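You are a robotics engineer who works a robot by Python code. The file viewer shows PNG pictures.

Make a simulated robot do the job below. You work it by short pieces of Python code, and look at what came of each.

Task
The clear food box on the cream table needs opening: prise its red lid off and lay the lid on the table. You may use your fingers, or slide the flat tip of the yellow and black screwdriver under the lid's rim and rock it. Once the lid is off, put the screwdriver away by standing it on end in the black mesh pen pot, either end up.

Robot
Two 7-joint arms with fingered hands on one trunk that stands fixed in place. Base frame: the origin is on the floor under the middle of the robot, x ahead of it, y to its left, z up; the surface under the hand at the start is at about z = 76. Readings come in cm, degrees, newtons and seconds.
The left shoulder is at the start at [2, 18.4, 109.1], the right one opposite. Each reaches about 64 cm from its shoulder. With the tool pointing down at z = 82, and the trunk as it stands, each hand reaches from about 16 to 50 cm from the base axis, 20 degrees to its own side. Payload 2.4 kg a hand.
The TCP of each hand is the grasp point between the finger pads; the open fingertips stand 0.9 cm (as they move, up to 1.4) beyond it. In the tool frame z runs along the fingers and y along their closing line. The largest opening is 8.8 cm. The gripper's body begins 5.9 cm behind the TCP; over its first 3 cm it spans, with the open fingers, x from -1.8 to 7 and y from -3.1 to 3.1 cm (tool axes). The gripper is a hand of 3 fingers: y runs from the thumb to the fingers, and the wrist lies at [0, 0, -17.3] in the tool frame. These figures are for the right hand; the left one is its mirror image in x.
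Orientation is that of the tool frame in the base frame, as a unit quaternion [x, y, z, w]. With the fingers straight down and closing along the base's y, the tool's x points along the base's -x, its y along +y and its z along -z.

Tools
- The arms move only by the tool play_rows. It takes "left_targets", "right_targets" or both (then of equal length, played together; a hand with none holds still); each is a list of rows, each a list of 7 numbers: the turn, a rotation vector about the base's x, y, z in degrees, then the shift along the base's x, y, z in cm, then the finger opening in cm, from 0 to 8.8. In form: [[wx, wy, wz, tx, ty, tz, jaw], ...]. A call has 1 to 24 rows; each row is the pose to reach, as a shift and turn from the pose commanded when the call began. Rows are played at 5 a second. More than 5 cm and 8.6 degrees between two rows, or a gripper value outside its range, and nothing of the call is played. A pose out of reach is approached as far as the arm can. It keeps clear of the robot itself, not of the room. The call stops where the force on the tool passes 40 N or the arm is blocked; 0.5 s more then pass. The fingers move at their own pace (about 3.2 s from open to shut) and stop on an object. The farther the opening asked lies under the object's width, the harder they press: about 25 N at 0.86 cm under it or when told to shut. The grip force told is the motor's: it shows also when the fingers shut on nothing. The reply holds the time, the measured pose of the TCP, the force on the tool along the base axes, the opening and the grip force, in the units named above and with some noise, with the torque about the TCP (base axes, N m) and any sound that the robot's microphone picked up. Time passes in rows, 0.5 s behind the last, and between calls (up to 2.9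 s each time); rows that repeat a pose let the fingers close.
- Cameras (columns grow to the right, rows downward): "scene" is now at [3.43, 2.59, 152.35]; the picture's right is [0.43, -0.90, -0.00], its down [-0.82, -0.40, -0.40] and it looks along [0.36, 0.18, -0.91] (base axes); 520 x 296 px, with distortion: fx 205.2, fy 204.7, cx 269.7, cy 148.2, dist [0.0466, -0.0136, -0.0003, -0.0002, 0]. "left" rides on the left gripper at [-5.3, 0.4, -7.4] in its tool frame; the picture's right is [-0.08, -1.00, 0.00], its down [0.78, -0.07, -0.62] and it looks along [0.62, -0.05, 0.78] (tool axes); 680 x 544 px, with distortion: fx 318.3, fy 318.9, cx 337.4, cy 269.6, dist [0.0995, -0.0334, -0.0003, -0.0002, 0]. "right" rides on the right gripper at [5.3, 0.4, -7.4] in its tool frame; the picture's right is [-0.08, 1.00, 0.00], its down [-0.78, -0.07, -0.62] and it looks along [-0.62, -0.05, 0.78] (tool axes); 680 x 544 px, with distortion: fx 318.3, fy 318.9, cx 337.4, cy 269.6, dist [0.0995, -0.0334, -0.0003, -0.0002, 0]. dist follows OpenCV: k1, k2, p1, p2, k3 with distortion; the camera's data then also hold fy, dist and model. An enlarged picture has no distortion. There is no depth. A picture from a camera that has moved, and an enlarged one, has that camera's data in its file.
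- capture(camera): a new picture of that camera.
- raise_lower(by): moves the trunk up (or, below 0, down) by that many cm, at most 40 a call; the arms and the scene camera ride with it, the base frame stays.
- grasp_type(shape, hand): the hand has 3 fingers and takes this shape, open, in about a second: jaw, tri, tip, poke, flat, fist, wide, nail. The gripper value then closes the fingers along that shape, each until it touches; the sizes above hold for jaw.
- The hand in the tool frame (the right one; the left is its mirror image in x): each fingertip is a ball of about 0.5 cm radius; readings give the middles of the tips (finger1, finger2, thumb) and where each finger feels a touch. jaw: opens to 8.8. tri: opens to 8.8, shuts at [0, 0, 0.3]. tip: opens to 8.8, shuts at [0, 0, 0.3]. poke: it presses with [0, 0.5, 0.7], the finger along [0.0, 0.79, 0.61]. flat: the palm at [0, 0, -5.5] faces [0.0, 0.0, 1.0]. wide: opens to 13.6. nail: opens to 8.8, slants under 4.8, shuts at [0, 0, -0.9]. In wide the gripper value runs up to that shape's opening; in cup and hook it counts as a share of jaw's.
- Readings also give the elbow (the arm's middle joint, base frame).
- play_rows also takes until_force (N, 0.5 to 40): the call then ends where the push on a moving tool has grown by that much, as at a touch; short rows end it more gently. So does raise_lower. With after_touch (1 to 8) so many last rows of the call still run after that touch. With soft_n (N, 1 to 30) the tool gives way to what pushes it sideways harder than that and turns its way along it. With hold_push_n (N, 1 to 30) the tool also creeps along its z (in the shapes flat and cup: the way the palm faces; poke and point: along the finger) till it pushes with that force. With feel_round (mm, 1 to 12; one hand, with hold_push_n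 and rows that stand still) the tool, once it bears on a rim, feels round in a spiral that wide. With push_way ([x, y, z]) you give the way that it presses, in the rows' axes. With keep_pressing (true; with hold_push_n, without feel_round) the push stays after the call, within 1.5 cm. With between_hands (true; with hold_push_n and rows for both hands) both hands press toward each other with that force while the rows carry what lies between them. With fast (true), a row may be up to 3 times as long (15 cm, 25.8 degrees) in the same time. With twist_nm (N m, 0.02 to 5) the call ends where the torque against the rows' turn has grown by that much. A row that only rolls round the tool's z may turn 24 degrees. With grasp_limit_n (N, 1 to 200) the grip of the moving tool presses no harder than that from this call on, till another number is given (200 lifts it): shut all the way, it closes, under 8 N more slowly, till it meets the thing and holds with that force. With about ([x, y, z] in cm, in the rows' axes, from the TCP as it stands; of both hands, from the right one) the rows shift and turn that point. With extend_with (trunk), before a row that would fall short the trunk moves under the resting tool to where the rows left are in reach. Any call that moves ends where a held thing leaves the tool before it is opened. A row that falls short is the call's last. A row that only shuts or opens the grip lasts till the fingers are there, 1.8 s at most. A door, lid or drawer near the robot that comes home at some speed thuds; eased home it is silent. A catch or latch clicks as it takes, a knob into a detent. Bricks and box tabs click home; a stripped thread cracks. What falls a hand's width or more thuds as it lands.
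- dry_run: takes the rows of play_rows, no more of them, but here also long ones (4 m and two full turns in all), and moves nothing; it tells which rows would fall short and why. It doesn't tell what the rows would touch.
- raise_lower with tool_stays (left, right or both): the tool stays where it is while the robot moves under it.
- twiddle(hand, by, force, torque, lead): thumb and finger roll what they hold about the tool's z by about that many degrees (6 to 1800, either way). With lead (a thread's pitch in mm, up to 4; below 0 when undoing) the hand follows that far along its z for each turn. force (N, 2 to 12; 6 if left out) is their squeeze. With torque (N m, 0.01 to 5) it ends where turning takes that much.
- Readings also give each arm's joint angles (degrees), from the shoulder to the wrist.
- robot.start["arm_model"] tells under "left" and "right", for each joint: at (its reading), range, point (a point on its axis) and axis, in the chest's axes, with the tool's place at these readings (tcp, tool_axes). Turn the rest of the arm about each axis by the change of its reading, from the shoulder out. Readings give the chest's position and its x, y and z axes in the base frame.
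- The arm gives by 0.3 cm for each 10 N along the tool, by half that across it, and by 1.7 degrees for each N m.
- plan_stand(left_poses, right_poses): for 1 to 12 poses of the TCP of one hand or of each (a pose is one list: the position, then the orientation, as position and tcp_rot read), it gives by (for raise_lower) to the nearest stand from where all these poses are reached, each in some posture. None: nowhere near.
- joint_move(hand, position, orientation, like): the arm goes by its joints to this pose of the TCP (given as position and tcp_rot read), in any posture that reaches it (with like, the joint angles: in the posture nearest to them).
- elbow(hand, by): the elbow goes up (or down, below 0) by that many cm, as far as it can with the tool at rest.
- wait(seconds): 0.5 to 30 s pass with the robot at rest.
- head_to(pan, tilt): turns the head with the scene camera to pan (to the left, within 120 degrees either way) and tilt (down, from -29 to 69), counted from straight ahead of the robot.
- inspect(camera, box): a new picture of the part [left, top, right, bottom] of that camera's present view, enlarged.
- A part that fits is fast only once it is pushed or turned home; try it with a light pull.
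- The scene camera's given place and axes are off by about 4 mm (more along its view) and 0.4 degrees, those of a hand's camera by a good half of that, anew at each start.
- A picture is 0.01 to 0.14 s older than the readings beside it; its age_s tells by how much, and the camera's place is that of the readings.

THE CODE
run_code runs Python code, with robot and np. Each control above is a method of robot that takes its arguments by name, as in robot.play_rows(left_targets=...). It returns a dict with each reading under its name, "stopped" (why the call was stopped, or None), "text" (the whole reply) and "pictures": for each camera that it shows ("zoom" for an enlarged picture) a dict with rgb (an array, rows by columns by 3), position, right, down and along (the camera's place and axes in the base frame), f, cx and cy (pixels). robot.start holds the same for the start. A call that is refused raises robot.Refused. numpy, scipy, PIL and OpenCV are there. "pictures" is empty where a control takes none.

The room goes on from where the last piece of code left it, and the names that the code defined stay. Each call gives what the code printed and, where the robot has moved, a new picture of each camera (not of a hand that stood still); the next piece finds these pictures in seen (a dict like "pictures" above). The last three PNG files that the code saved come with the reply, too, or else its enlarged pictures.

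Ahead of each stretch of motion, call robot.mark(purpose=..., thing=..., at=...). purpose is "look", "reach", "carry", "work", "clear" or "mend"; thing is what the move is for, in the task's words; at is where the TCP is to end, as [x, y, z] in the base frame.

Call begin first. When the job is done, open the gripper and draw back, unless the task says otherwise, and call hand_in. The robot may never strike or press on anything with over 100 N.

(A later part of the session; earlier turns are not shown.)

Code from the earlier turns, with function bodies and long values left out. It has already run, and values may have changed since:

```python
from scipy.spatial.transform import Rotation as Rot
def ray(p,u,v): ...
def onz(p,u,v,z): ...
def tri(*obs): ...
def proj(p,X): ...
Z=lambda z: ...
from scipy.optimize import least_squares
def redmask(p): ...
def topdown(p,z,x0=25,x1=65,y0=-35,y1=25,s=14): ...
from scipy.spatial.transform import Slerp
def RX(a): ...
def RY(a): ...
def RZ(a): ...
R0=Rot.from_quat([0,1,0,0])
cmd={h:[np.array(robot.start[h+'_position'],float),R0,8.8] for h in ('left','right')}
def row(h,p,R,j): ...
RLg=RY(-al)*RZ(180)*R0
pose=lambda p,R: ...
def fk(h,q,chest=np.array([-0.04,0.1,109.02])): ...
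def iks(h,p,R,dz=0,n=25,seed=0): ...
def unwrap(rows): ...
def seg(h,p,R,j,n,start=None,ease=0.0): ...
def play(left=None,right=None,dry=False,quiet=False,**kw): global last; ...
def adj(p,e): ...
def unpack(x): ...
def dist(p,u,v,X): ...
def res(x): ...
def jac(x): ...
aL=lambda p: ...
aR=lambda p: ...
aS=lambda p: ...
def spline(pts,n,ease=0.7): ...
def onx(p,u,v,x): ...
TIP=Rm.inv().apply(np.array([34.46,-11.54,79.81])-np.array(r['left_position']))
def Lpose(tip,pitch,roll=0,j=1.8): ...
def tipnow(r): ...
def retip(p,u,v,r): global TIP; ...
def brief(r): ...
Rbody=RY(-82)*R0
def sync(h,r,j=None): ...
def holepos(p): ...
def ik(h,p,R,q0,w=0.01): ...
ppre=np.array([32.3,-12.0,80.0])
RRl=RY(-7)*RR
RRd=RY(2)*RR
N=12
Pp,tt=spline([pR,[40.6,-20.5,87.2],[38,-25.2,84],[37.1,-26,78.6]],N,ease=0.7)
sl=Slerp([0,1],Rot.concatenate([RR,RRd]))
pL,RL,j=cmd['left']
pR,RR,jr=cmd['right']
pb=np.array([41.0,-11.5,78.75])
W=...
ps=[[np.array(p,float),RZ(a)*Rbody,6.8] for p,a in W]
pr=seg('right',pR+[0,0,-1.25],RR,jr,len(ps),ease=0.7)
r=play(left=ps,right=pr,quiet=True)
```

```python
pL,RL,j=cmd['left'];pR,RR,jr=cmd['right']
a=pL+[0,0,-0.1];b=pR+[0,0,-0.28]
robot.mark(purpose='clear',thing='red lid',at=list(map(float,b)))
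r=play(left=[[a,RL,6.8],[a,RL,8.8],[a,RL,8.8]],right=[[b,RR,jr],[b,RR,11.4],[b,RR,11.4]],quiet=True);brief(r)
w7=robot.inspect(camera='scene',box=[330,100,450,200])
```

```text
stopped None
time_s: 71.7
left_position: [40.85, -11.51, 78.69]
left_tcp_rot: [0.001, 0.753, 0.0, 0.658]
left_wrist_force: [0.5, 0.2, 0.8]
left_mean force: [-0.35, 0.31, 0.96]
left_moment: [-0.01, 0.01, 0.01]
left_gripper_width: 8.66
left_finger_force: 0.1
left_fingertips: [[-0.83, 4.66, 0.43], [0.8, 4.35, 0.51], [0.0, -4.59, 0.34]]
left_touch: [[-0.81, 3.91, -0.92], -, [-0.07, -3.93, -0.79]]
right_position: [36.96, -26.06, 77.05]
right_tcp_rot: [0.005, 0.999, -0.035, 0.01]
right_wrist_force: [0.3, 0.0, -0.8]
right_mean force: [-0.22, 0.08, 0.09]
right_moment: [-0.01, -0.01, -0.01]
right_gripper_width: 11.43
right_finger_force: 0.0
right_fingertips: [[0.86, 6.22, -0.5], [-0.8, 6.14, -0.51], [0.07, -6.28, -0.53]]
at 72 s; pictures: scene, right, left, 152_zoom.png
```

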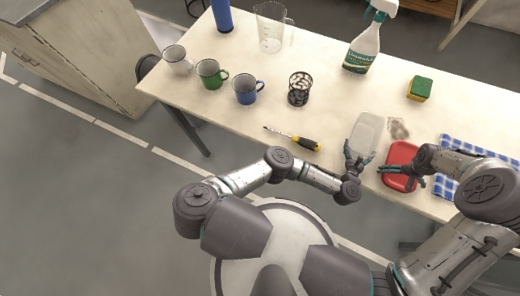

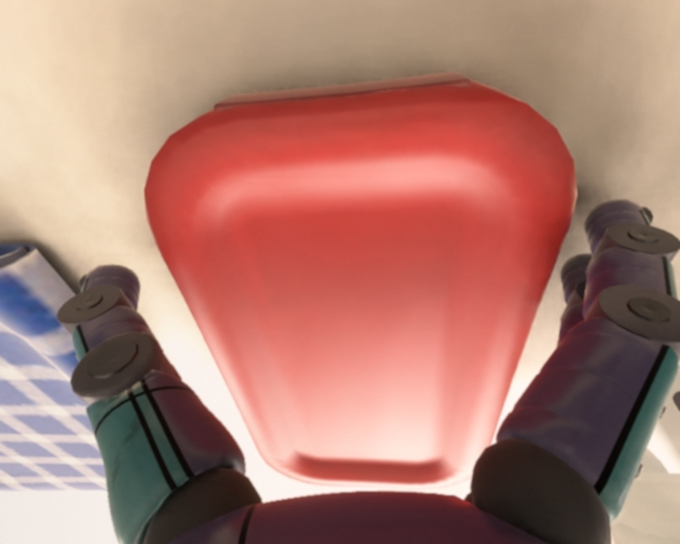

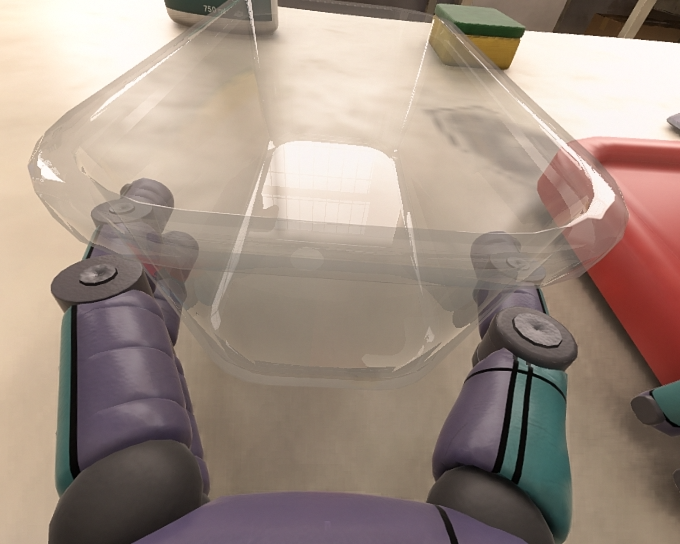

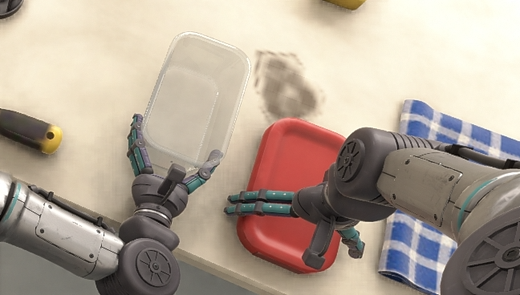

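```python
pR,RR,jr=cmd['right']
Pp,tt=spline([pR,[36.9,-26.1,82],[36,-27,89],[34,-28,95]],8,ease=0.8)
sl=Slerp([0,1],Rot.concatenate([RR,R0]))
robot.mark(purpose='clear',thing='red lid',at=[34,-28,95])
r=play(right=[[p,sl(float(np.clip(t,0,1))),jr] for p,t in zip(Pp,tt)],quiet=True);print(r['stopped'])
robot.mark(purpose='clear',thing='clear food box',at=[34,-11.5,79.5])
r=robot.grasp_type(shape='wide',hand='left');brief(r);print(r['left_joint angles'])
w7=robot.inspect(camera='scene',box=[250,105,400,190])
```

```text
None
stopped None
time_s: 74.7
left_position: [40.93, -11.48, 78.66]
left_tcp_rot: [0.001, 0.754, 0.0, 0.657]
left_wrist_force: [-0.1, 0.8, -0.9]
left_moment: [0.0, -0.01, 0.02]
left_gripper_width: 13.25
left_finger_force: 0.0
left_fingertips: [[-0.83, 7.18, -1.16], [0.87, 7.15, -1.18], [0.01, -7.14, -1.34]]
right_position: [33.78, -27.97, 95.02]
right_tcp_rot: [0.004, 1.0, -0.001, 0.0]
right_wrist_force: [-0.3, -0.6, 0.1]
right_moment: [0.02, -0.02, -0.02]
right_gripper_width: 11.43
right_finger_force: 0.0
right_fingertips: [[0.86, 6.22, -0.5], [-0.8, 6.14, -0.51], [0.07, -6.28, -0.53]]
[59.6, -14.4, 80.5, 69.7, -20.0, 87.8, 10.4]
at 75 s; pictures: scene, right, left, 156_zoom.png
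```

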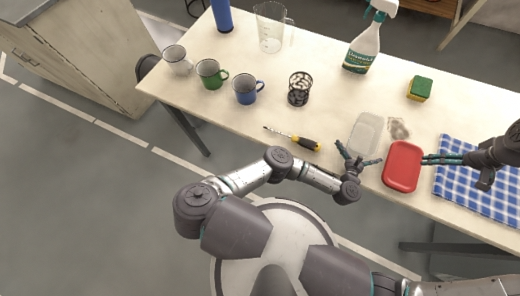

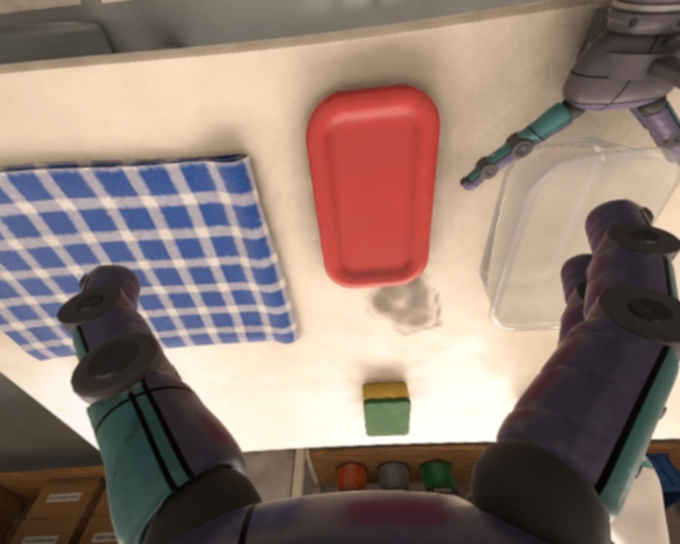

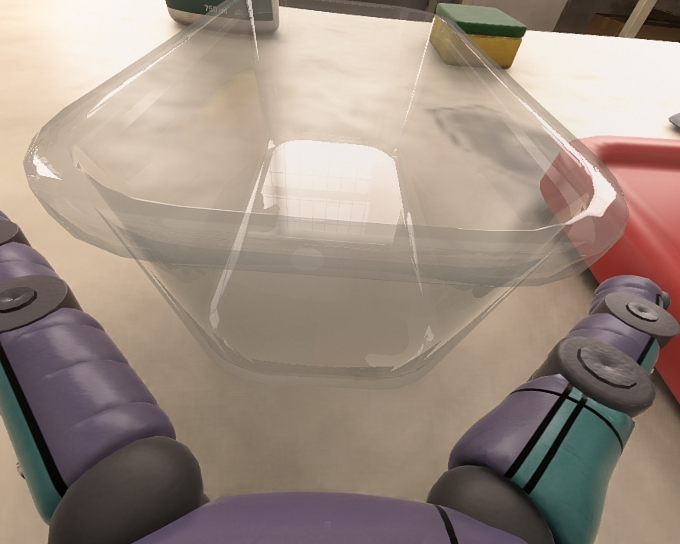

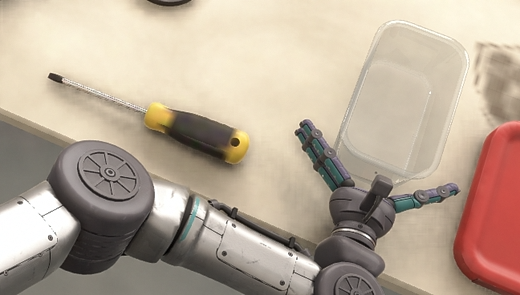

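```python
S=aS(Z(w7))
tipS=onz(S,49,76,76.6);butt=onz(S,248,150,77.7);mid=onz(S,202,134,77.7);col=onz(S,147,112,77.4)
print(tipS.round(2),col.round(2),mid.round(2),butt.round(2))
print('box rim',[onz(S,u,v,82.6).round(1) for u,v in ((432,27),(366,75),(461,100))])
dv=(tipS-butt)[:2];dv/=np.linalg.norm(dv);yaw=np.degrees(np.arctan2(dv[1],dv[0]));print(yaw)
pg=np.r_[butt[:2]+dv*5.1,77.85];print(pg)
Rg=RZ(yaw)*RY(-3)*RLg
pL,RL,j=cmd['left'];cmd['left'][2]=13.3
N=22
pre=pg+np.array([0,-0.7,4.5])
ps=[[pL+np.array(d),RL,jj] for d,jj in (([-0.8,0,0.05],13.3),([-2.6,0,0.2],13.3),([-4.8,0,0.5],13.0))]
Pp,tt=spline([ps[-1][0],[32.8,-10,80.8],[31,-5,83.3],[32.8,1,84.3],pre],N-3,ease=0.25)
sl=Slerp([0,1],Rot.concatenate([RL,Rg]));print(np.degrees((Rg*RL.inv()).magnitude()))
ps+=[[p,sl((k+1)/(N-3)),max(5.6,13-0.5*(k+1))] for k,p in enumerate(Pp)]
for q in ps[::2]:
    hw=q[2]/2+1.1;F=q[0]+q[1].apply([[a,b*hw,0.6 if q[2]<10 else -0.3] for a in(-1.4,1.4) for b in(-1,1)])
    print(q[0].round(1),q[2],'maxx',F[F[:,0].argmax()].round(1),'minz',F[F[:,2].argmin()].round(1),'wrist',(q[0]+q[1].apply([0,0,-17.3])).round(1))
play(left=ps,dry=True)
for yw in (0,-15,-30):
    Rp=RZ(yw)*RY(-68)*R0
    play(left=ps[2::3]+[[pg,Rg,5],[pg+[2,2,12],Slerp([0,1],Rot.concatenate([Rg,Rp]))(0.4),5],[np.array([53,15.1,104.]),Rp,5],[np.array([53,15.1,92.5]),Rp,5]],dry=True)
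```

```text
[35.68 21.29 76.6 ] [35.89 10.33 77.4 ] [35.89  4.44 77.7 ] [36.24 -0.25 77.7 ]
box rim [array([ 53.9, -11.6,  82.6]), array([45.9, -7.3, 82.6]), array([ 47.2, -16.1,  82.6])]
91.49924062136463
[36.11118924  4.84885023 77.85      ]
125.17066569183594
[ 40.2 -11.5  78.7] 13.3 maxx [ 40.1 -19.2  80.1] minz [ 39.7 -19.2  77.4] wrist [ 23.1 -11.5  81.1]
[ 36.2 -11.5  79.2] 13.0 maxx [ 36.1 -19.1  80.6] minz [ 35.7 -19.1  77.8] wrist [ 19.1 -11.5  81.6]
[ 34.5 -11.   79.9] 12.0 maxx [35.5 -4.2 82.2] minz [ 33.  -17.7  77.7] wrist [18.  -9.5 84.8]
[ 32.9 -10.1  80.7] 11.0 maxx [34.9 -4.3 83.6] minz [ 30.4 -15.8  78.1] wrist [17.5 -7.6 88.2]
[31.7 -8.5 81.8] 10.0 maxx [34.5 -3.9 84.9] minz [ 28.3 -13.   79. ] wrist [17.8 -5.5 91.7]
[31.1 -6.2 82.8] 9.0 maxx [35.2 -3.  85.3] minz [27.7 -9.7 79.5] wrist [19.1 -3.3 95. ]
[31.1 -3.7 83.8] 8.0 maxx [35.6 -1.6 85.8] minz [27.3 -5.9 80.8] wrist [21.3 -1.3 97.9]
[31.7 -1.2 84.3] 7.0 maxx [36.2 -0.1 85.7] minz [27.7 -2.3 81.9] wrist [24.3  0.1 99.9]
[32.8  0.9 84.3] 6.0 maxx [37.1  1.1 85. ] minz [28.8  0.8 82.5] wrist [ 27.7   0.7 100.9]
[34.1  2.5 83.7] 5.6 maxx [38.3  2.1 83.7] minz [30.8  0.4 82.3] wrist [ 31.3   0.4 100.6]
[35.5  3.7 82.8] 5.6 maxx [39.5  2.8 82.1] minz [31.8  2.1 81.6] wrist [34.7 -0.6 99.6]
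every row is in reach
left fingertips at the last pose, as now bent (base frame): [[43.3, 3.2, 83.3], [43.3, 4.7, 83.7], [29.0, 3.6, 83.6]]
every row is in reach
left fingertips at the last pose, as now bent (base frame): [[52.1, 22.3, 93.7], [51.6, 22.3, 92.2], [51.8, 8.0, 93.0]]
every row is in reach
left fingertips at the last pose, as now bent (base frame): [[54.0, 22.3, 93.7], [53.5, 22.4, 92.2], [50.0, 8.6, 93.0]]
every row is in reach
left fingertips at the last pose, as now bent (base frame): [[55.8, 21.8, 93.7], [55.4, 22.0, 92.2], [48.4, 9.6, 93.0]]
at 75 s; pictures: scene
```

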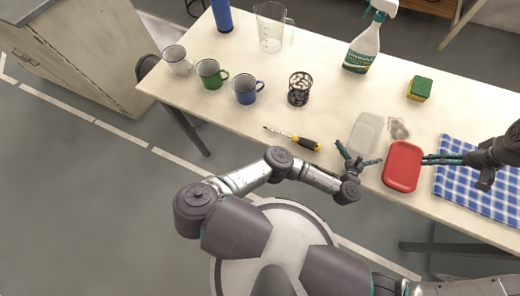

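```python
robot.mark(purpose='reach',thing='screwdriver',at=list(map(float,pg)))
r=play(left=ps,quiet=True);brief(r);print(r['left_joint angles'],r['left_elbow'])
```

```text
stopped None
time_s: 79.6
left_position: [35.96, 4.28, 82.41]
left_tcp_rot: [0.689, 0.708, 0.107, -0.112]
left_wrist_force: [0.9, -0.2, 0.0]
left_moment: [-0.01, 0.02, -0.03]
left_gripper_width: 6.44
left_finger_force: 0.0
left_fingertips: [[-0.78, 3.28, 0.42], [0.88, 3.8, 0.37], [0.02, -3.69, 0.37]]
right_position: [33.78, -27.96, 95.02]
right_tcp_rot: [0.004, 1.0, -0.001, 0.0]
right_wrist_force: [0.4, 0.1, 0.4]
right_moment: [0.01, 0.04, -0.02]
right_gripper_width: 11.43
right_finger_force: 0.1
right_fingertips: [[0.86, 6.22, -0.5], [-0.8, 6.14, -0.51], [0.07, -6.28, -0.53]]
[97.7, 6.3, 80.8, 76.2, 93.6, 100.5, -109.9] [26.13, 18.52, 100.86]
at 80 s; pictures: scene, left
```

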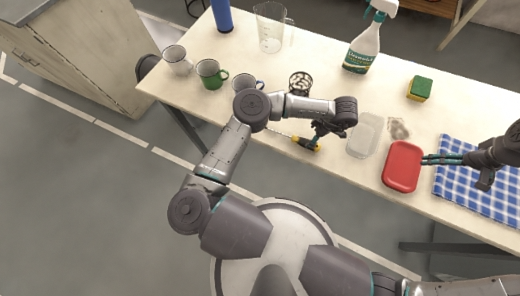

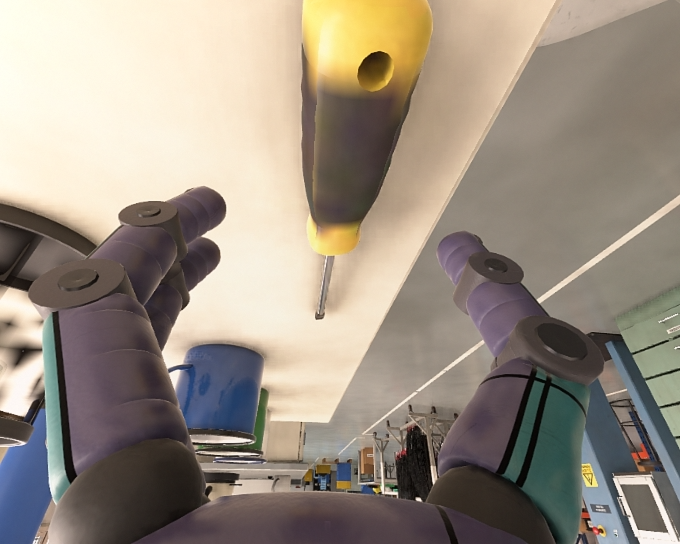

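```python
A=aL(seen['left'])
a1,a2=onz(A,302,105,77.9),onz(A,410,105,77.9);c1,c2=onz(A,307,235,77.5),onz(A,360,238,77.5);tp=onz(A,319,317,76.5);ho=onz(A,375,71,79.0)
print(a1.round(2),a2.round(2),c1.round(2),c2.round(2),tp.round(2),ho.round(2))
pg=np.array([(a1[0]+a2[0])/2+0.1,ho[1]+3.7,77.8]);print(pg)
assert abs(pg[0]-35.9)<0.6 and abs(pg[1]-5)<1
robot.mark(purpose='reach',thing='screwdriver',at=list(map(float,pg)))
r=play(left=seg('left',pg,Rg,4.9,5,ease=0.8),quiet=True);brief(r)
```

```text
[37.23  3.09 77.9 ] [33.92  2.68 77.9 ] [36.91  9.78 77.5 ] [34.25  9.64 77.5 ] [35.63 21.25 76.5 ] [35.34  1.38 79.  ]
[35.67235942  5.07835977 77.8       ]
stopped None
time_s: 81.2
left_position: [35.87, 5.13, 77.94]
left_tcp_rot: [0.689, 0.708, 0.107, -0.111]
left_wrist_force: [-1.0, -0.6, 0.0]
left_moment: [-0.03, 0.0, 0.02]
left_gripper_width: 4.88
left_finger_force: 0.0
left_fingertips: [[-0.74, 2.87, 0.33], [0.76, 2.99, 0.4], [0.0, -2.98, 0.25]]
right_position: [33.79, -27.96, 95.02]
right_tcp_rot: [0.004, 1.0, -0.001, 0.0]
right_wrist_force: [-0.3, -0.4, 0.0]
right_moment: [-0.03, 0.01, -0.01]
right_gripper_width: 11.43
right_finger_force: 0.1
right_fingertips: [[0.86, 6.22, -0.5], [-0.8, 6.14, -0.51], [0.07, -6.28, -0.53]]
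at 81 s; pictures: scene, left
```

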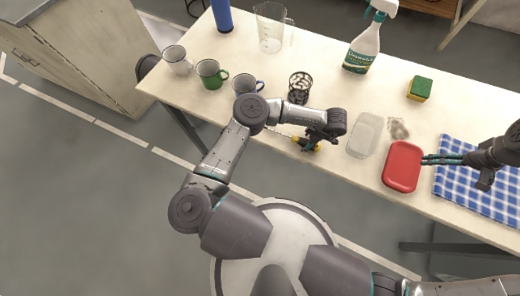

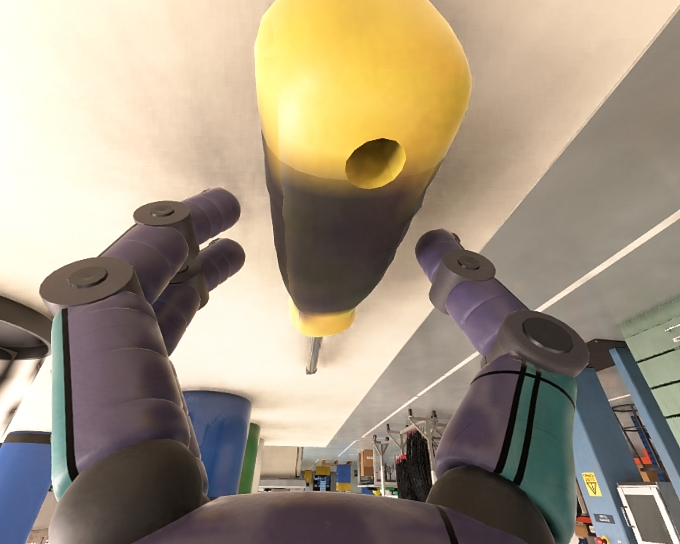

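```python
pg2=pg+np.array([-0.22,0,-0.1])
r=play(left=[[pg2,Rg,4.4],[pg2,Rg,1.7],[pg2,Rg,1.7]],quiet=True);brief(r)
v1=robot.inspect(camera='left',box=[260,320,373,410])
v2=robot.inspect(camera='scene',box=[270,60,340,110])
```

```text
stopped None
time_s: 82.7
left_position: [35.54, 5.02, 77.69]
left_tcp_rot: [0.688, 0.708, 0.108, -0.112]
left_wrist_force: [0.6, -0.4, 0.9]
left_mean force: [-0.28, -0.01, -0.55]
left_moment: [0.0, 0.01, -0.07]
left_gripper_width: 2.72
left_finger_force: 25.3
left_fingertips: [[-0.84, 1.88, 0.29], [0.78, 1.87, 0.35], [-0.01, -1.76, 0.21]]
left_touch: [[-0.66, 1.75, 0.21], [0.67, 1.74, 0.32], [-0.02, -1.56, 0.1]]
right_position: [33.79, -27.96, 95.02]
right_tcp_rot: [0.004, 1.0, -0.001, 0.0]
right_wrist_force: [-0.1, -0.4, 0.6]
right_mean force: [-0.15, -0.38, 0.27]
right_moment: [-0.02, -0.04, 0.0]
right_gripper_width: 11.43
right_finger_force: 0.0
right_fingertips: [[0.86, 6.22, -0.5], [-0.8, 6.14, -0.51], [0.07, -6.28, -0.53]]
at 83 s; pictures: scene, left, 168_zoom.png, 169_zoom.png
```

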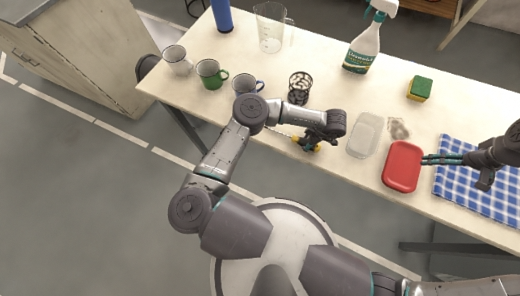

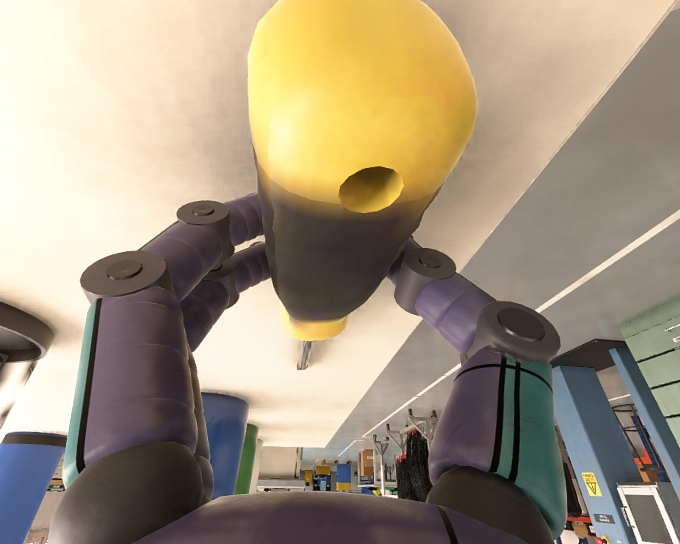

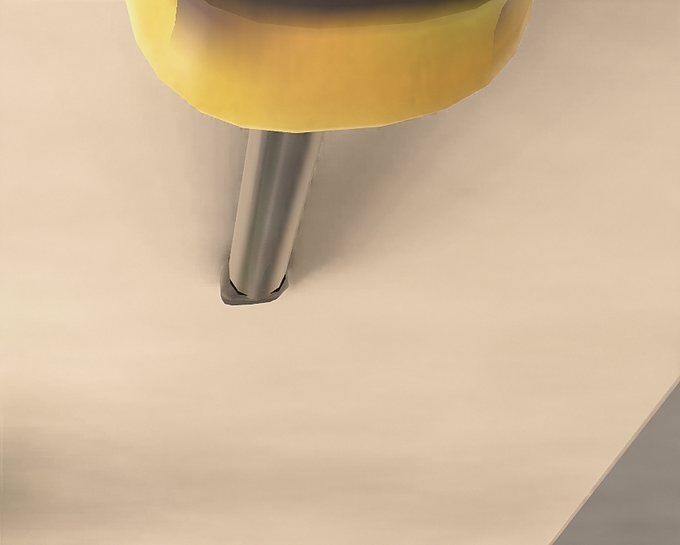

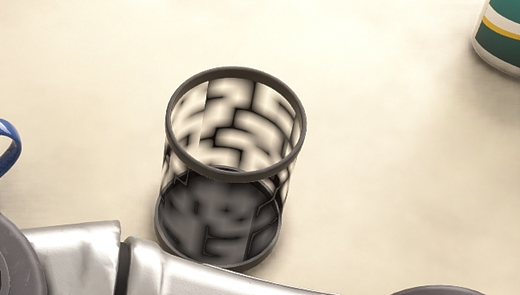

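```python
TIP=TIP/np.linalg.norm(TIP)*16.35
X=retip(Z(v1),252,303,r)
rim=np.array([onz(aS(Z(v2)),u,v,85.8) for u,v in ((236,66),(165,122),(307,122),(236,174))]);print(rim.round(2),rim.mean(0).round(2))
potc=np.array([53.0,15.1])
yw=-15;dlean=np.array([np.cos(np.radians(yw)),np.sin(np.radians(yw)),0])
def Rfor(lean):
    Rb=RZ(yw)*RY(-(67-lean))*R0
    a=Rb.apply(TIP/np.linalg.norm(TIP));b=-np.array([0,0,1.])*np.cos(np.radians(lean))-dlean*np.sin(np.radians(lean))
    w=np.cross(a,b);return Rot.from_rotvec(w/np.linalg.norm(w)*np.arcsin(np.linalg.norm(w)))*Rb
Rp=Rfor(6);pL,RL,j=cmd['left'];N=20
print(np.degrees((Rp*RL.inv()).magnitude()))
tend=np.r_[potc,88.0]+dlean*0.8
Tp,tt=spline([pL+RL.apply(TIP),[37,21,81],[42,18.8,87],[48.5,16.3,88.8],tend],N,ease=0.6)
sl=Slerp([0,1],Rot.concatenate([RL,Rp]));ps=[]
for k,tk in enumerate(Tp):
    t=k/(N-1);s_=0.6*t+0.4*(1-np.cos(np.pi*t))/2;Rk=sl(float(np.clip(s_,0,1)));ps.append([tk-Rk.apply(TIP),Rk,j])
for q,tk in zip(ps[::2],Tp[::2]):print(q[0].round(1),tk.round(1),(q[0]+q[1].apply([0,0,-17.3])).round(1))
play(left=ps+[[np.r_[potc,76.2]+dlean*1.4-Rfor(12).apply(TIP),Rfor(12),j]],dry=True)
```

```text
tip [36.09 21.3  76.29] TIP [15.04  1.02  6.33]
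[[57.04 16.82 85.8 ]
 [51.29 18.91 85.8 ]
 [54.9  11.46 85.8 ]
 [49.59 13.74 85.8 ]] [53.21 15.23 85.8 ]
105.71055310861864
[35.5  5.1 78.3] [36.1 21.3 76.9] [35.7 -0.3 94.8]
[37.   5.1 81.5] [36.4 21.2 78.7] [36.4  1.3 98.3]
[39.   5.5 85.7] [37. 21. 81.] [ 37.3   3.4 102.8]
[41.6  6.  90.5] [38.4 20.4 83.6] [ 38.4   5.8 107.5]
[44.8  6.7 95.3] [40.6 19.4 86. ] [ 39.7   8.5 111.8]
[48.1  7.7 99.4] [43.4 18.2 87.7] [ 40.8  11.1 114.7]
[ 51.    9.1 102.2] [46.4 17.  88.6] [ 41.5  13.5 116. ]
[ 53.2  10.8 103.7] [49.2 16.1 88.8] [ 41.8  15.6 115.8]
[ 54.6  12.4 104.2] [51.5 15.5 88.5] [ 41.6  17.2 114.7]
[ 55.3  13.9 104.3] [53.2 15.  88.1] [ 41.2  18.4 113.2]
every row is in reach
left fingertips at the last pose, as now bent (base frame): [[58.8, 15.6, 92.6], [57.9, 15.7, 91.2], [57.4, 12.2, 92.2]]
at 83 s; pictures: scene
```

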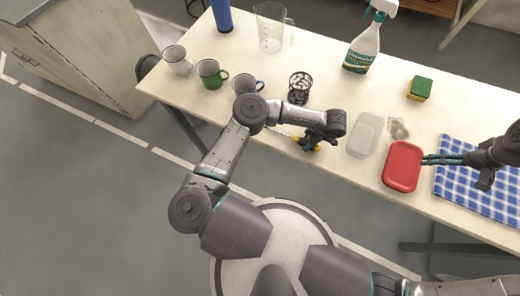

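```python
pend=np.r_[potc,76.4]+dlean*1.4-Rfor(12).apply(TIP)
robot.mark(purpose='carry',thing='screwdriver',at=list(map(float,pend)))
r=play(left=ps,quiet=True);brief(r);print(r['left_joint angles'],r['left_elbow'],tipnow(r))
v1=robot.inspect(camera='left',box=[220,300,390,436])
v2=robot.inspect(camera='scene',box=[260,20,380,115])
```

```text
stopped None
time_s: 87.2
left_position: [55.53, 14.5, 104.21]
left_tcp_rot: [0.093, 0.857, -0.09, 0.499]
left_wrist_force: [-1.0, 0.7, -0.5]
left_moment: [0.03, -0.01, -0.05]
left_gripper_width: 2.72
left_finger_force: 24.6
left_fingertips: [[-0.84, 1.88, 0.29], [0.78, 1.87, 0.35], [-0.01, -1.76, 0.21]]
left_touch: [[-0.71, 1.76, 0.27], [0.66, 1.68, 0.34], [0.01, -1.47, 0.08]]
right_position: [33.79, -27.96, 95.02]
right_tcp_rot: [0.004, 1.0, -0.001, 0.0]
right_wrist_force: [-0.1, 0.3, -0.3]
right_moment: [0.0, 0.03, -0.01]
right_gripper_width: 11.43
right_finger_force: 0.1
right_fingertips: [[0.86, 6.22, -0.5], [-0.8, 6.14, -0.51], [0.07, -6.28, -0.53]]
[107.8, 31.7, 95.0, 65.3, 76.8, 51.6, -62.7] [22.64, 28.9, 104.79] [53.8  14.97 87.96]
at 87 s; pictures: scene, left, 174_zoom.png, 175_zoom.png
```

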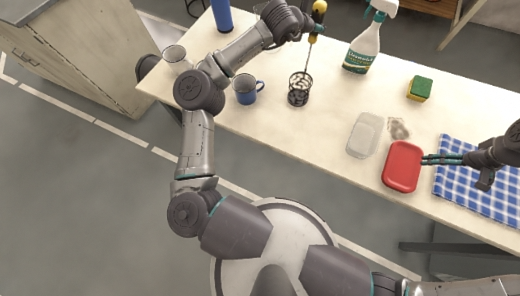

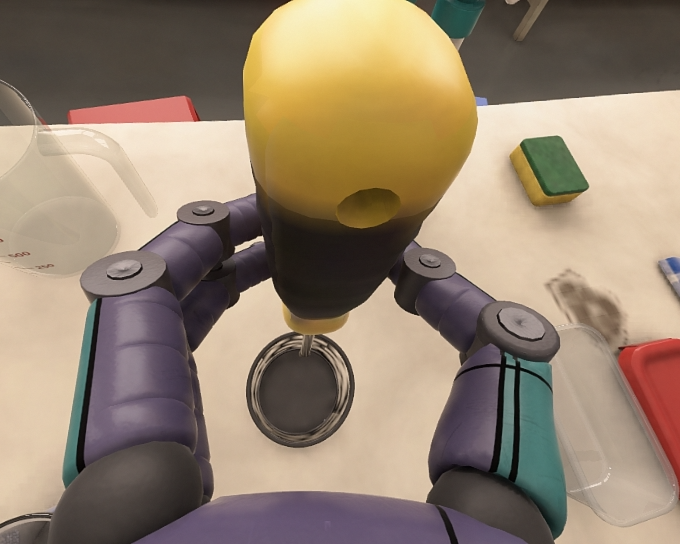

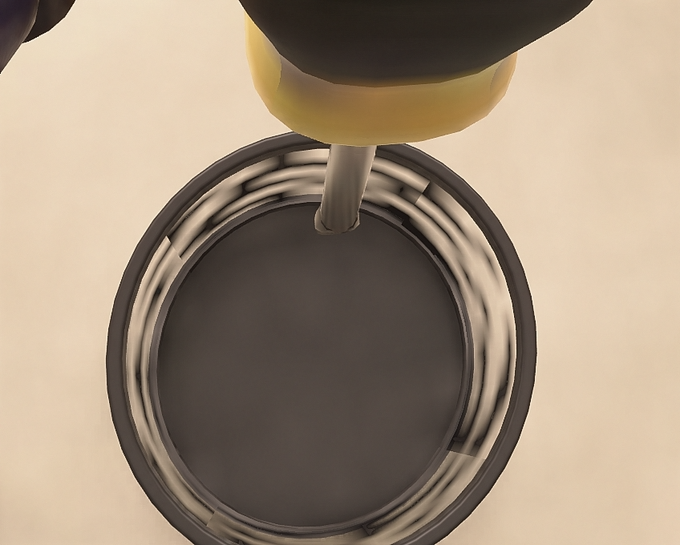

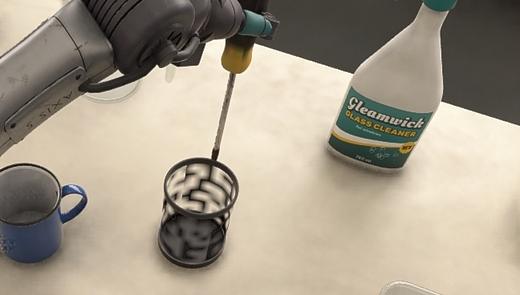

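```python
X=retip(Z(v1),336,233,r)
print('tri tip',tri((aL(Z(v1)),336,233),(aS(Z(v2)),214,160)))
A=aL(seen['left']);A2=aL(Z(v1))
pts=np.array([onz(A2,u,v,85.8) for u,v in ((107,365),(537,340),(160,212),(470,180),(290,132),(175,538),(480,520))]+[onz(A,300,447.5,85.8)])
sfit=least_squares(lambda x:np.hypot(pts[:,0]-x[0],pts[:,1]-x[1])-x[2],[53,15,4]);print(sfit.x.round(2),sfit.fun.round(2))
pin=np.array([onz(A2,u,v,85.8) for u,v in ((122,365),(521,340))]);print('inner dia',np.linalg.norm(pin[0]-pin[1]))
potc=sfit.x[:2]
pL,RL,j=cmd['left'];off=pL-np.array(r['left_position']);print(off.round(2))
Re=Rfor(10.5);t0=pL+RL.apply(TIP);t1=np.r_[potc,77.6]+dlean*1.25+off
sl=Slerp([0,1],Rot.concatenate([RL,Re]));ps=[]
for k in range(1,10):
    t=k/9;t=0.4*t+0.6*(1-np.cos(np.pi*t))/2;Rk=sl(float(min(t,1)));ps.append([t0+(t1-t0)*t-Rk.apply(TIP),Rk,j])
play(left=ps,dry=True)
assert np.linalg.norm(potc-[53,15.1])<0.7
r=play(left=ps,quiet=True);print(r['stopped'],r['left_wrist_force'],tipnow(r))
pL,RL,j=cmd['left']
r=play(left=[[pL+np.array([0,0,-d]),RL,j] for d in (0.4,0.7,0.95,1.2,1.45,1.7,1.9)],quiet=True,until_force=1.8);brief(r);print(tipnow(r))
v1=robot.inspect(camera='left',box=[180,280,440,488])
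v2=robot.inspect(camera='scene',box=[260,35,360,115])
```

```text
tip [54.72 14.61 87.88] TIP [14.64  0.91  7.23]
tri tip (array([54.61, 14.72, 88.61]), [0.06, 0.06])
[52.96 14.97  4.12] [-0.03 -0.08  0.    0.04 -0.    0.06  0.09 -0.09]
inner dia 7.543872636177313
[-0.11 -0.05  0.05]
every row is in reach
left fingertips at the last pose, as now bent (base frame): [[58.1, 15.5, 94.1], [57.2, 15.7, 92.8], [56.7, 12.1, 93.7]]
None [0.5, -0.5, -1.5] [54.12 14.71 77.78]
stopped stopped in row 7 (left hand): the force on the tool changed by as much as was asked; the commanded pose now lies on the row's line, as far along as the tool got
time_s: 91.1
left_position: [57.1, 13.93, 92.2]
left_tcp_rot: [0.098, 0.888, -0.079, 0.442]
left_wrist_force: [-0.1, -0.7, -1.3]
left_moment: [0.0, -0.02, -0.03]
left_gripper_width: 2.68
left_finger_force: 24.9
left_fingertips: [[-0.84, 1.79, 0.25], [0.78, 1.87, 0.35], [-0.06, -1.86, 0.18]]
left_touch: [[-0.76, 1.56, 0.15], [0.68, 1.66, 0.33], [-0.03, -1.5, 0.13]]
right_position: [33.79, -27.96, 95.02]
right_tcp_rot: [0.004, 1.0, -0.001, 0.0]
right_wrist_force: [-0.3, -0.2, -0.2]
right_moment: [0.01, -0.04, 0.02]
right_gripper_width: 11.43
right_finger_force: 0.0
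right_fingertips: [[0.86, 6.22, -0.5], [-0.8, 6.14, -0.51], [0.07, -6.28, -0.53]]
stopped in row 7 (left hand): the force on the tool changed by as much as was asked; the commanded pose now lies on the row's line, as far along as the tool got
[54.25 14.69 76.12]
at 91 s; pictures: scene, left, 180_zoom.png, 181_zoom.png
```

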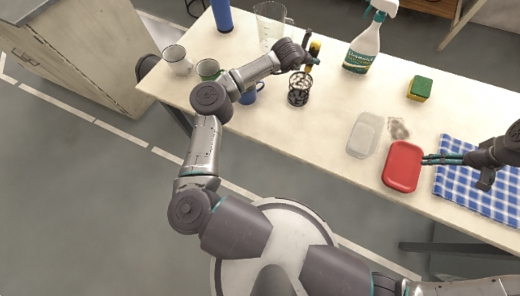

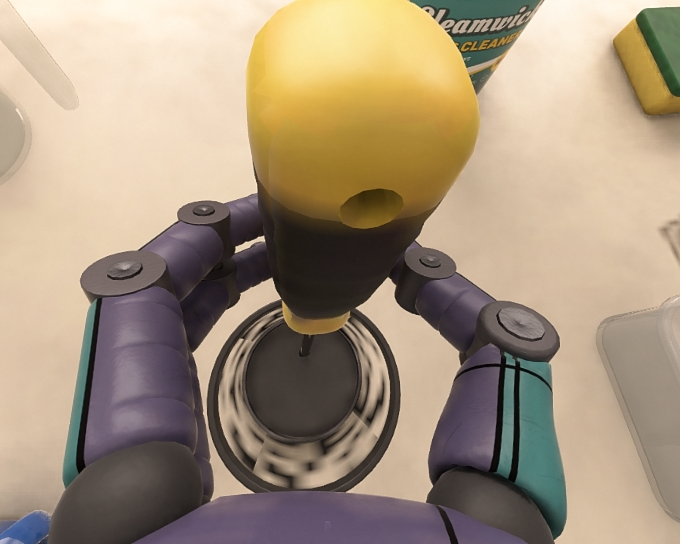

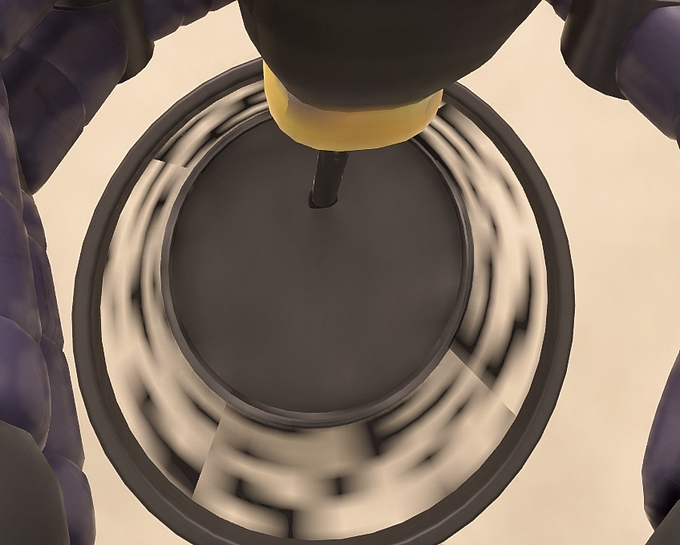

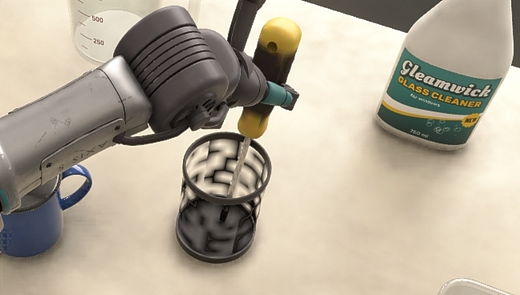

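```python
pL,RL,j=cmd['left'];t0=pL+RL.apply(TIP)
ax=np.cross([0,0,1.],dlean)
ps=[]
for a in (0.9,1.8):
    Rk=Rot.from_rotvec(ax*np.radians(a))*RL;ps.append([t0-Rk.apply(TIP),Rk,j])
print(ps[-1][0]-pL)
ps+=[[ps[-1][0],ps[-1][1],6.0]]
robot.mark(purpose='clear',thing='screwdriver',at=list(map(float,ps[-1][0])))
r=play(left=ps,quiet=True);brief(r)
v2=robot.inspect(camera='scene',box=[260,35,360,115])
```

```text
[ 0.4864924  -0.13035525 -0.10073572]
stopped None
time_s: 93.2
left_position: [57.52, 13.61, 92.22]
left_tcp_rot: [0.099, 0.896, -0.077, 0.427]
left_wrist_force: [0.2, 0.0, 0.1]
left_moment: [-0.03, 0.03, -0.01]
left_gripper_width: 5.71
left_finger_force: 0.1
left_fingertips: [[-0.85, 3.5, 0.3], [0.79, 3.5, 0.29], [-0.04, -3.64, 0.16]]
right_position: [33.79, -27.96, 95.02]
right_tcp_rot: [0.004, 1.0, -0.001, 0.0]
right_wrist_force: [-0.7, 0.0, -0.2]
right_moment: [0.0, 0.0, 0.04]
right_gripper_width: 11.43
right_finger_force: 0.1
right_fingertips: [[0.86, 6.22, -0.5], [-0.8, 6.14, -0.51], [0.07, -6.28, -0.53]]
at 93 s; pictures: scene, left, 184_zoom.png
```

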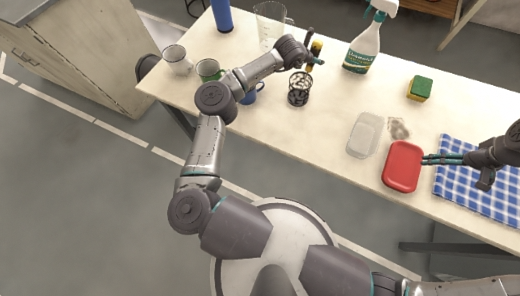

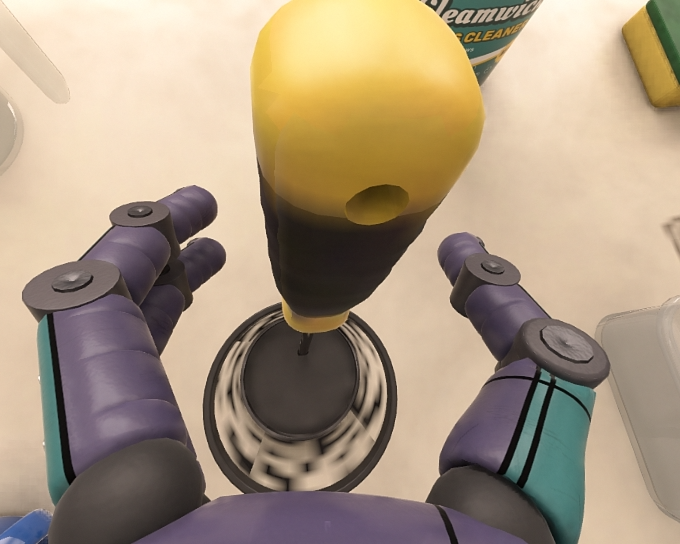

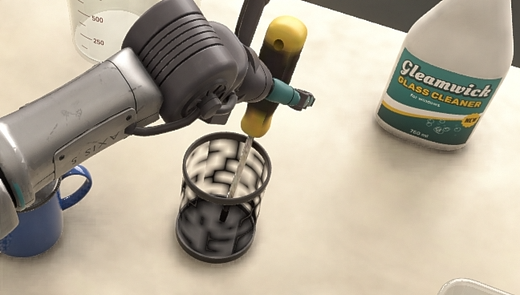

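```python
pL,RL,j=cmd['left'];pe=pL+RL.apply([0,0,-14])
ps=seg('left',pe,RL,8.8,8,ease=0.9)
play(left=ps,dry=True)
robot.mark(purpose='clear',thing='screwdriver',at=list(map(float,pe)))
r=play(left=ps,quiet=True);brief(r)
v2=robot.inspect(camera='scene',box=[250,30,450,205])
v3=robot.inspect(camera='right',box=[280,50,680,370])
```

```text
every row is in reach
left fingertips at the last pose, as now bent (base frame): [[48.5, 20.0, 101.2], [47.5, 20.2, 100.0], [46.2, 13.3, 101.0]]
stopped None
time_s: 95.3
left_position: [46.96, 16.8, 100.85]
left_tcp_rot: [0.099, 0.896, -0.077, 0.426]
left_wrist_force: [-0.7, 0.0, -0.1]
left_moment: [0.0, -0.02, 0.01]
left_gripper_width: 8.78
left_finger_force: 0.0
left_fingertips: [[-0.75, 4.94, 0.38], [0.81, 4.91, 0.32], [0.01, -4.95, 0.31]]
right_position: [33.79, -27.95, 95.02]
right_tcp_rot: [0.004, 1.0, -0.001, 0.0]
right_wrist_force: [-0.5, -0.5, 0.1]
right_moment: [-0.01, 0.0, -0.02]
right_gripper_width: 11.43
right_finger_force: 0.2
right_fingertips: [[0.86, 6.22, -0.5], [-0.8, 6.14, -0.51], [0.07, -6.28, -0.53]]
at 95 s; pictures: scene, left, 188_zoom.png, 189_zoom.png
```

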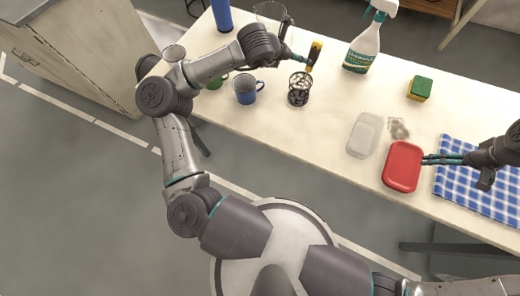

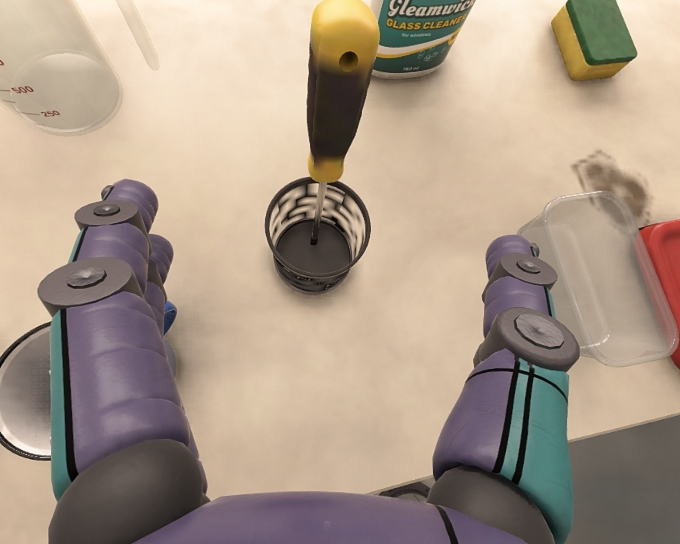

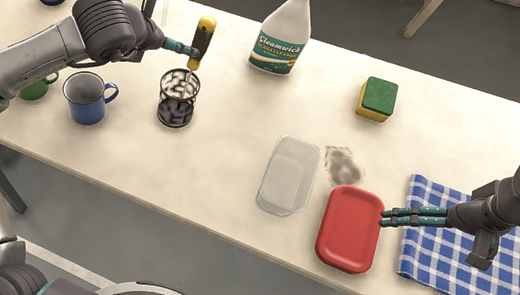

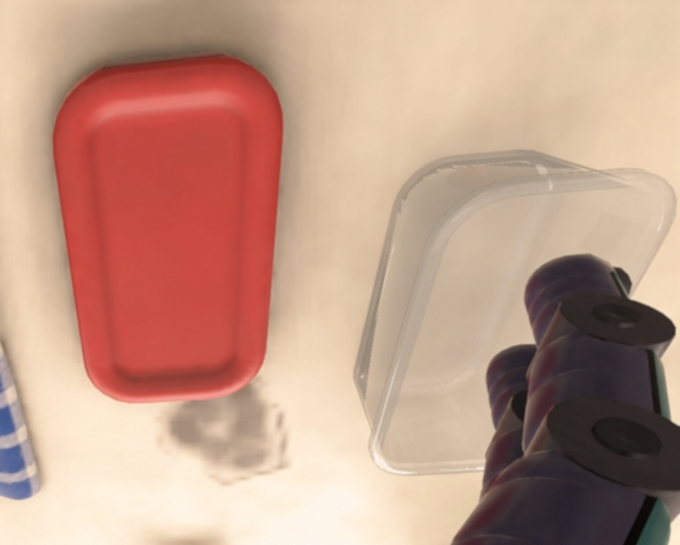

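```python
a=robot.inspect(camera='left',box=[200,0,450,310])
robot.wait(seconds=3)
b=robot.inspect(camera='left',box=[200,0,450,310])
def yel(p):
    im=p['rgb'].astype(float);m=(im[...,0]>130)&(im[...,2]<0.4*im[...,0]);ys,xs=np.nonzero(m);return xs.mean().round(1),ys.mean().round(1)
print(yel(Z(a)),yel(Z(b)))
```

```text
(np.float64(380.7), np.float64(111.8)) (np.float64(380.9), np.float64(110.1))
at 98 s; pictures: scene, 191_zoom.png, 193_zoom.png
```

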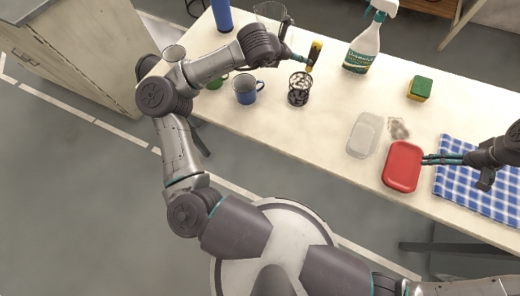

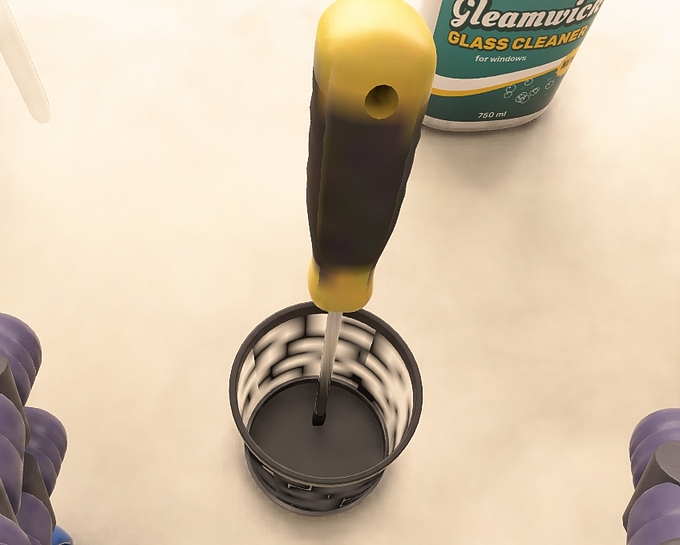

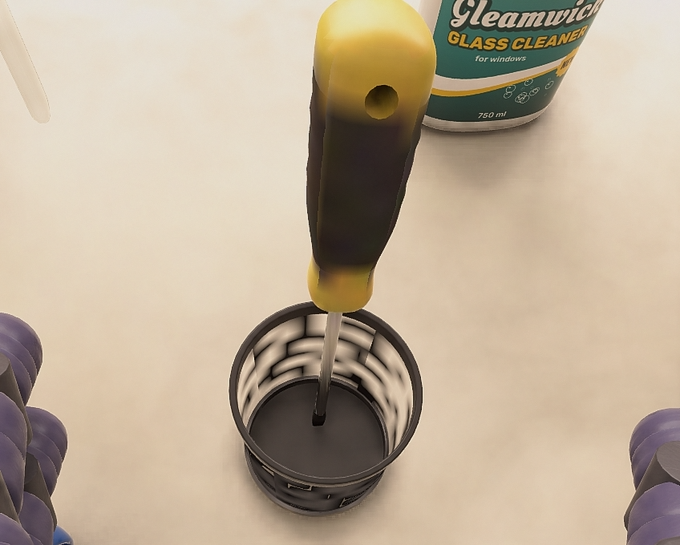

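Request:
hand_in()

```text
Handed in.
```

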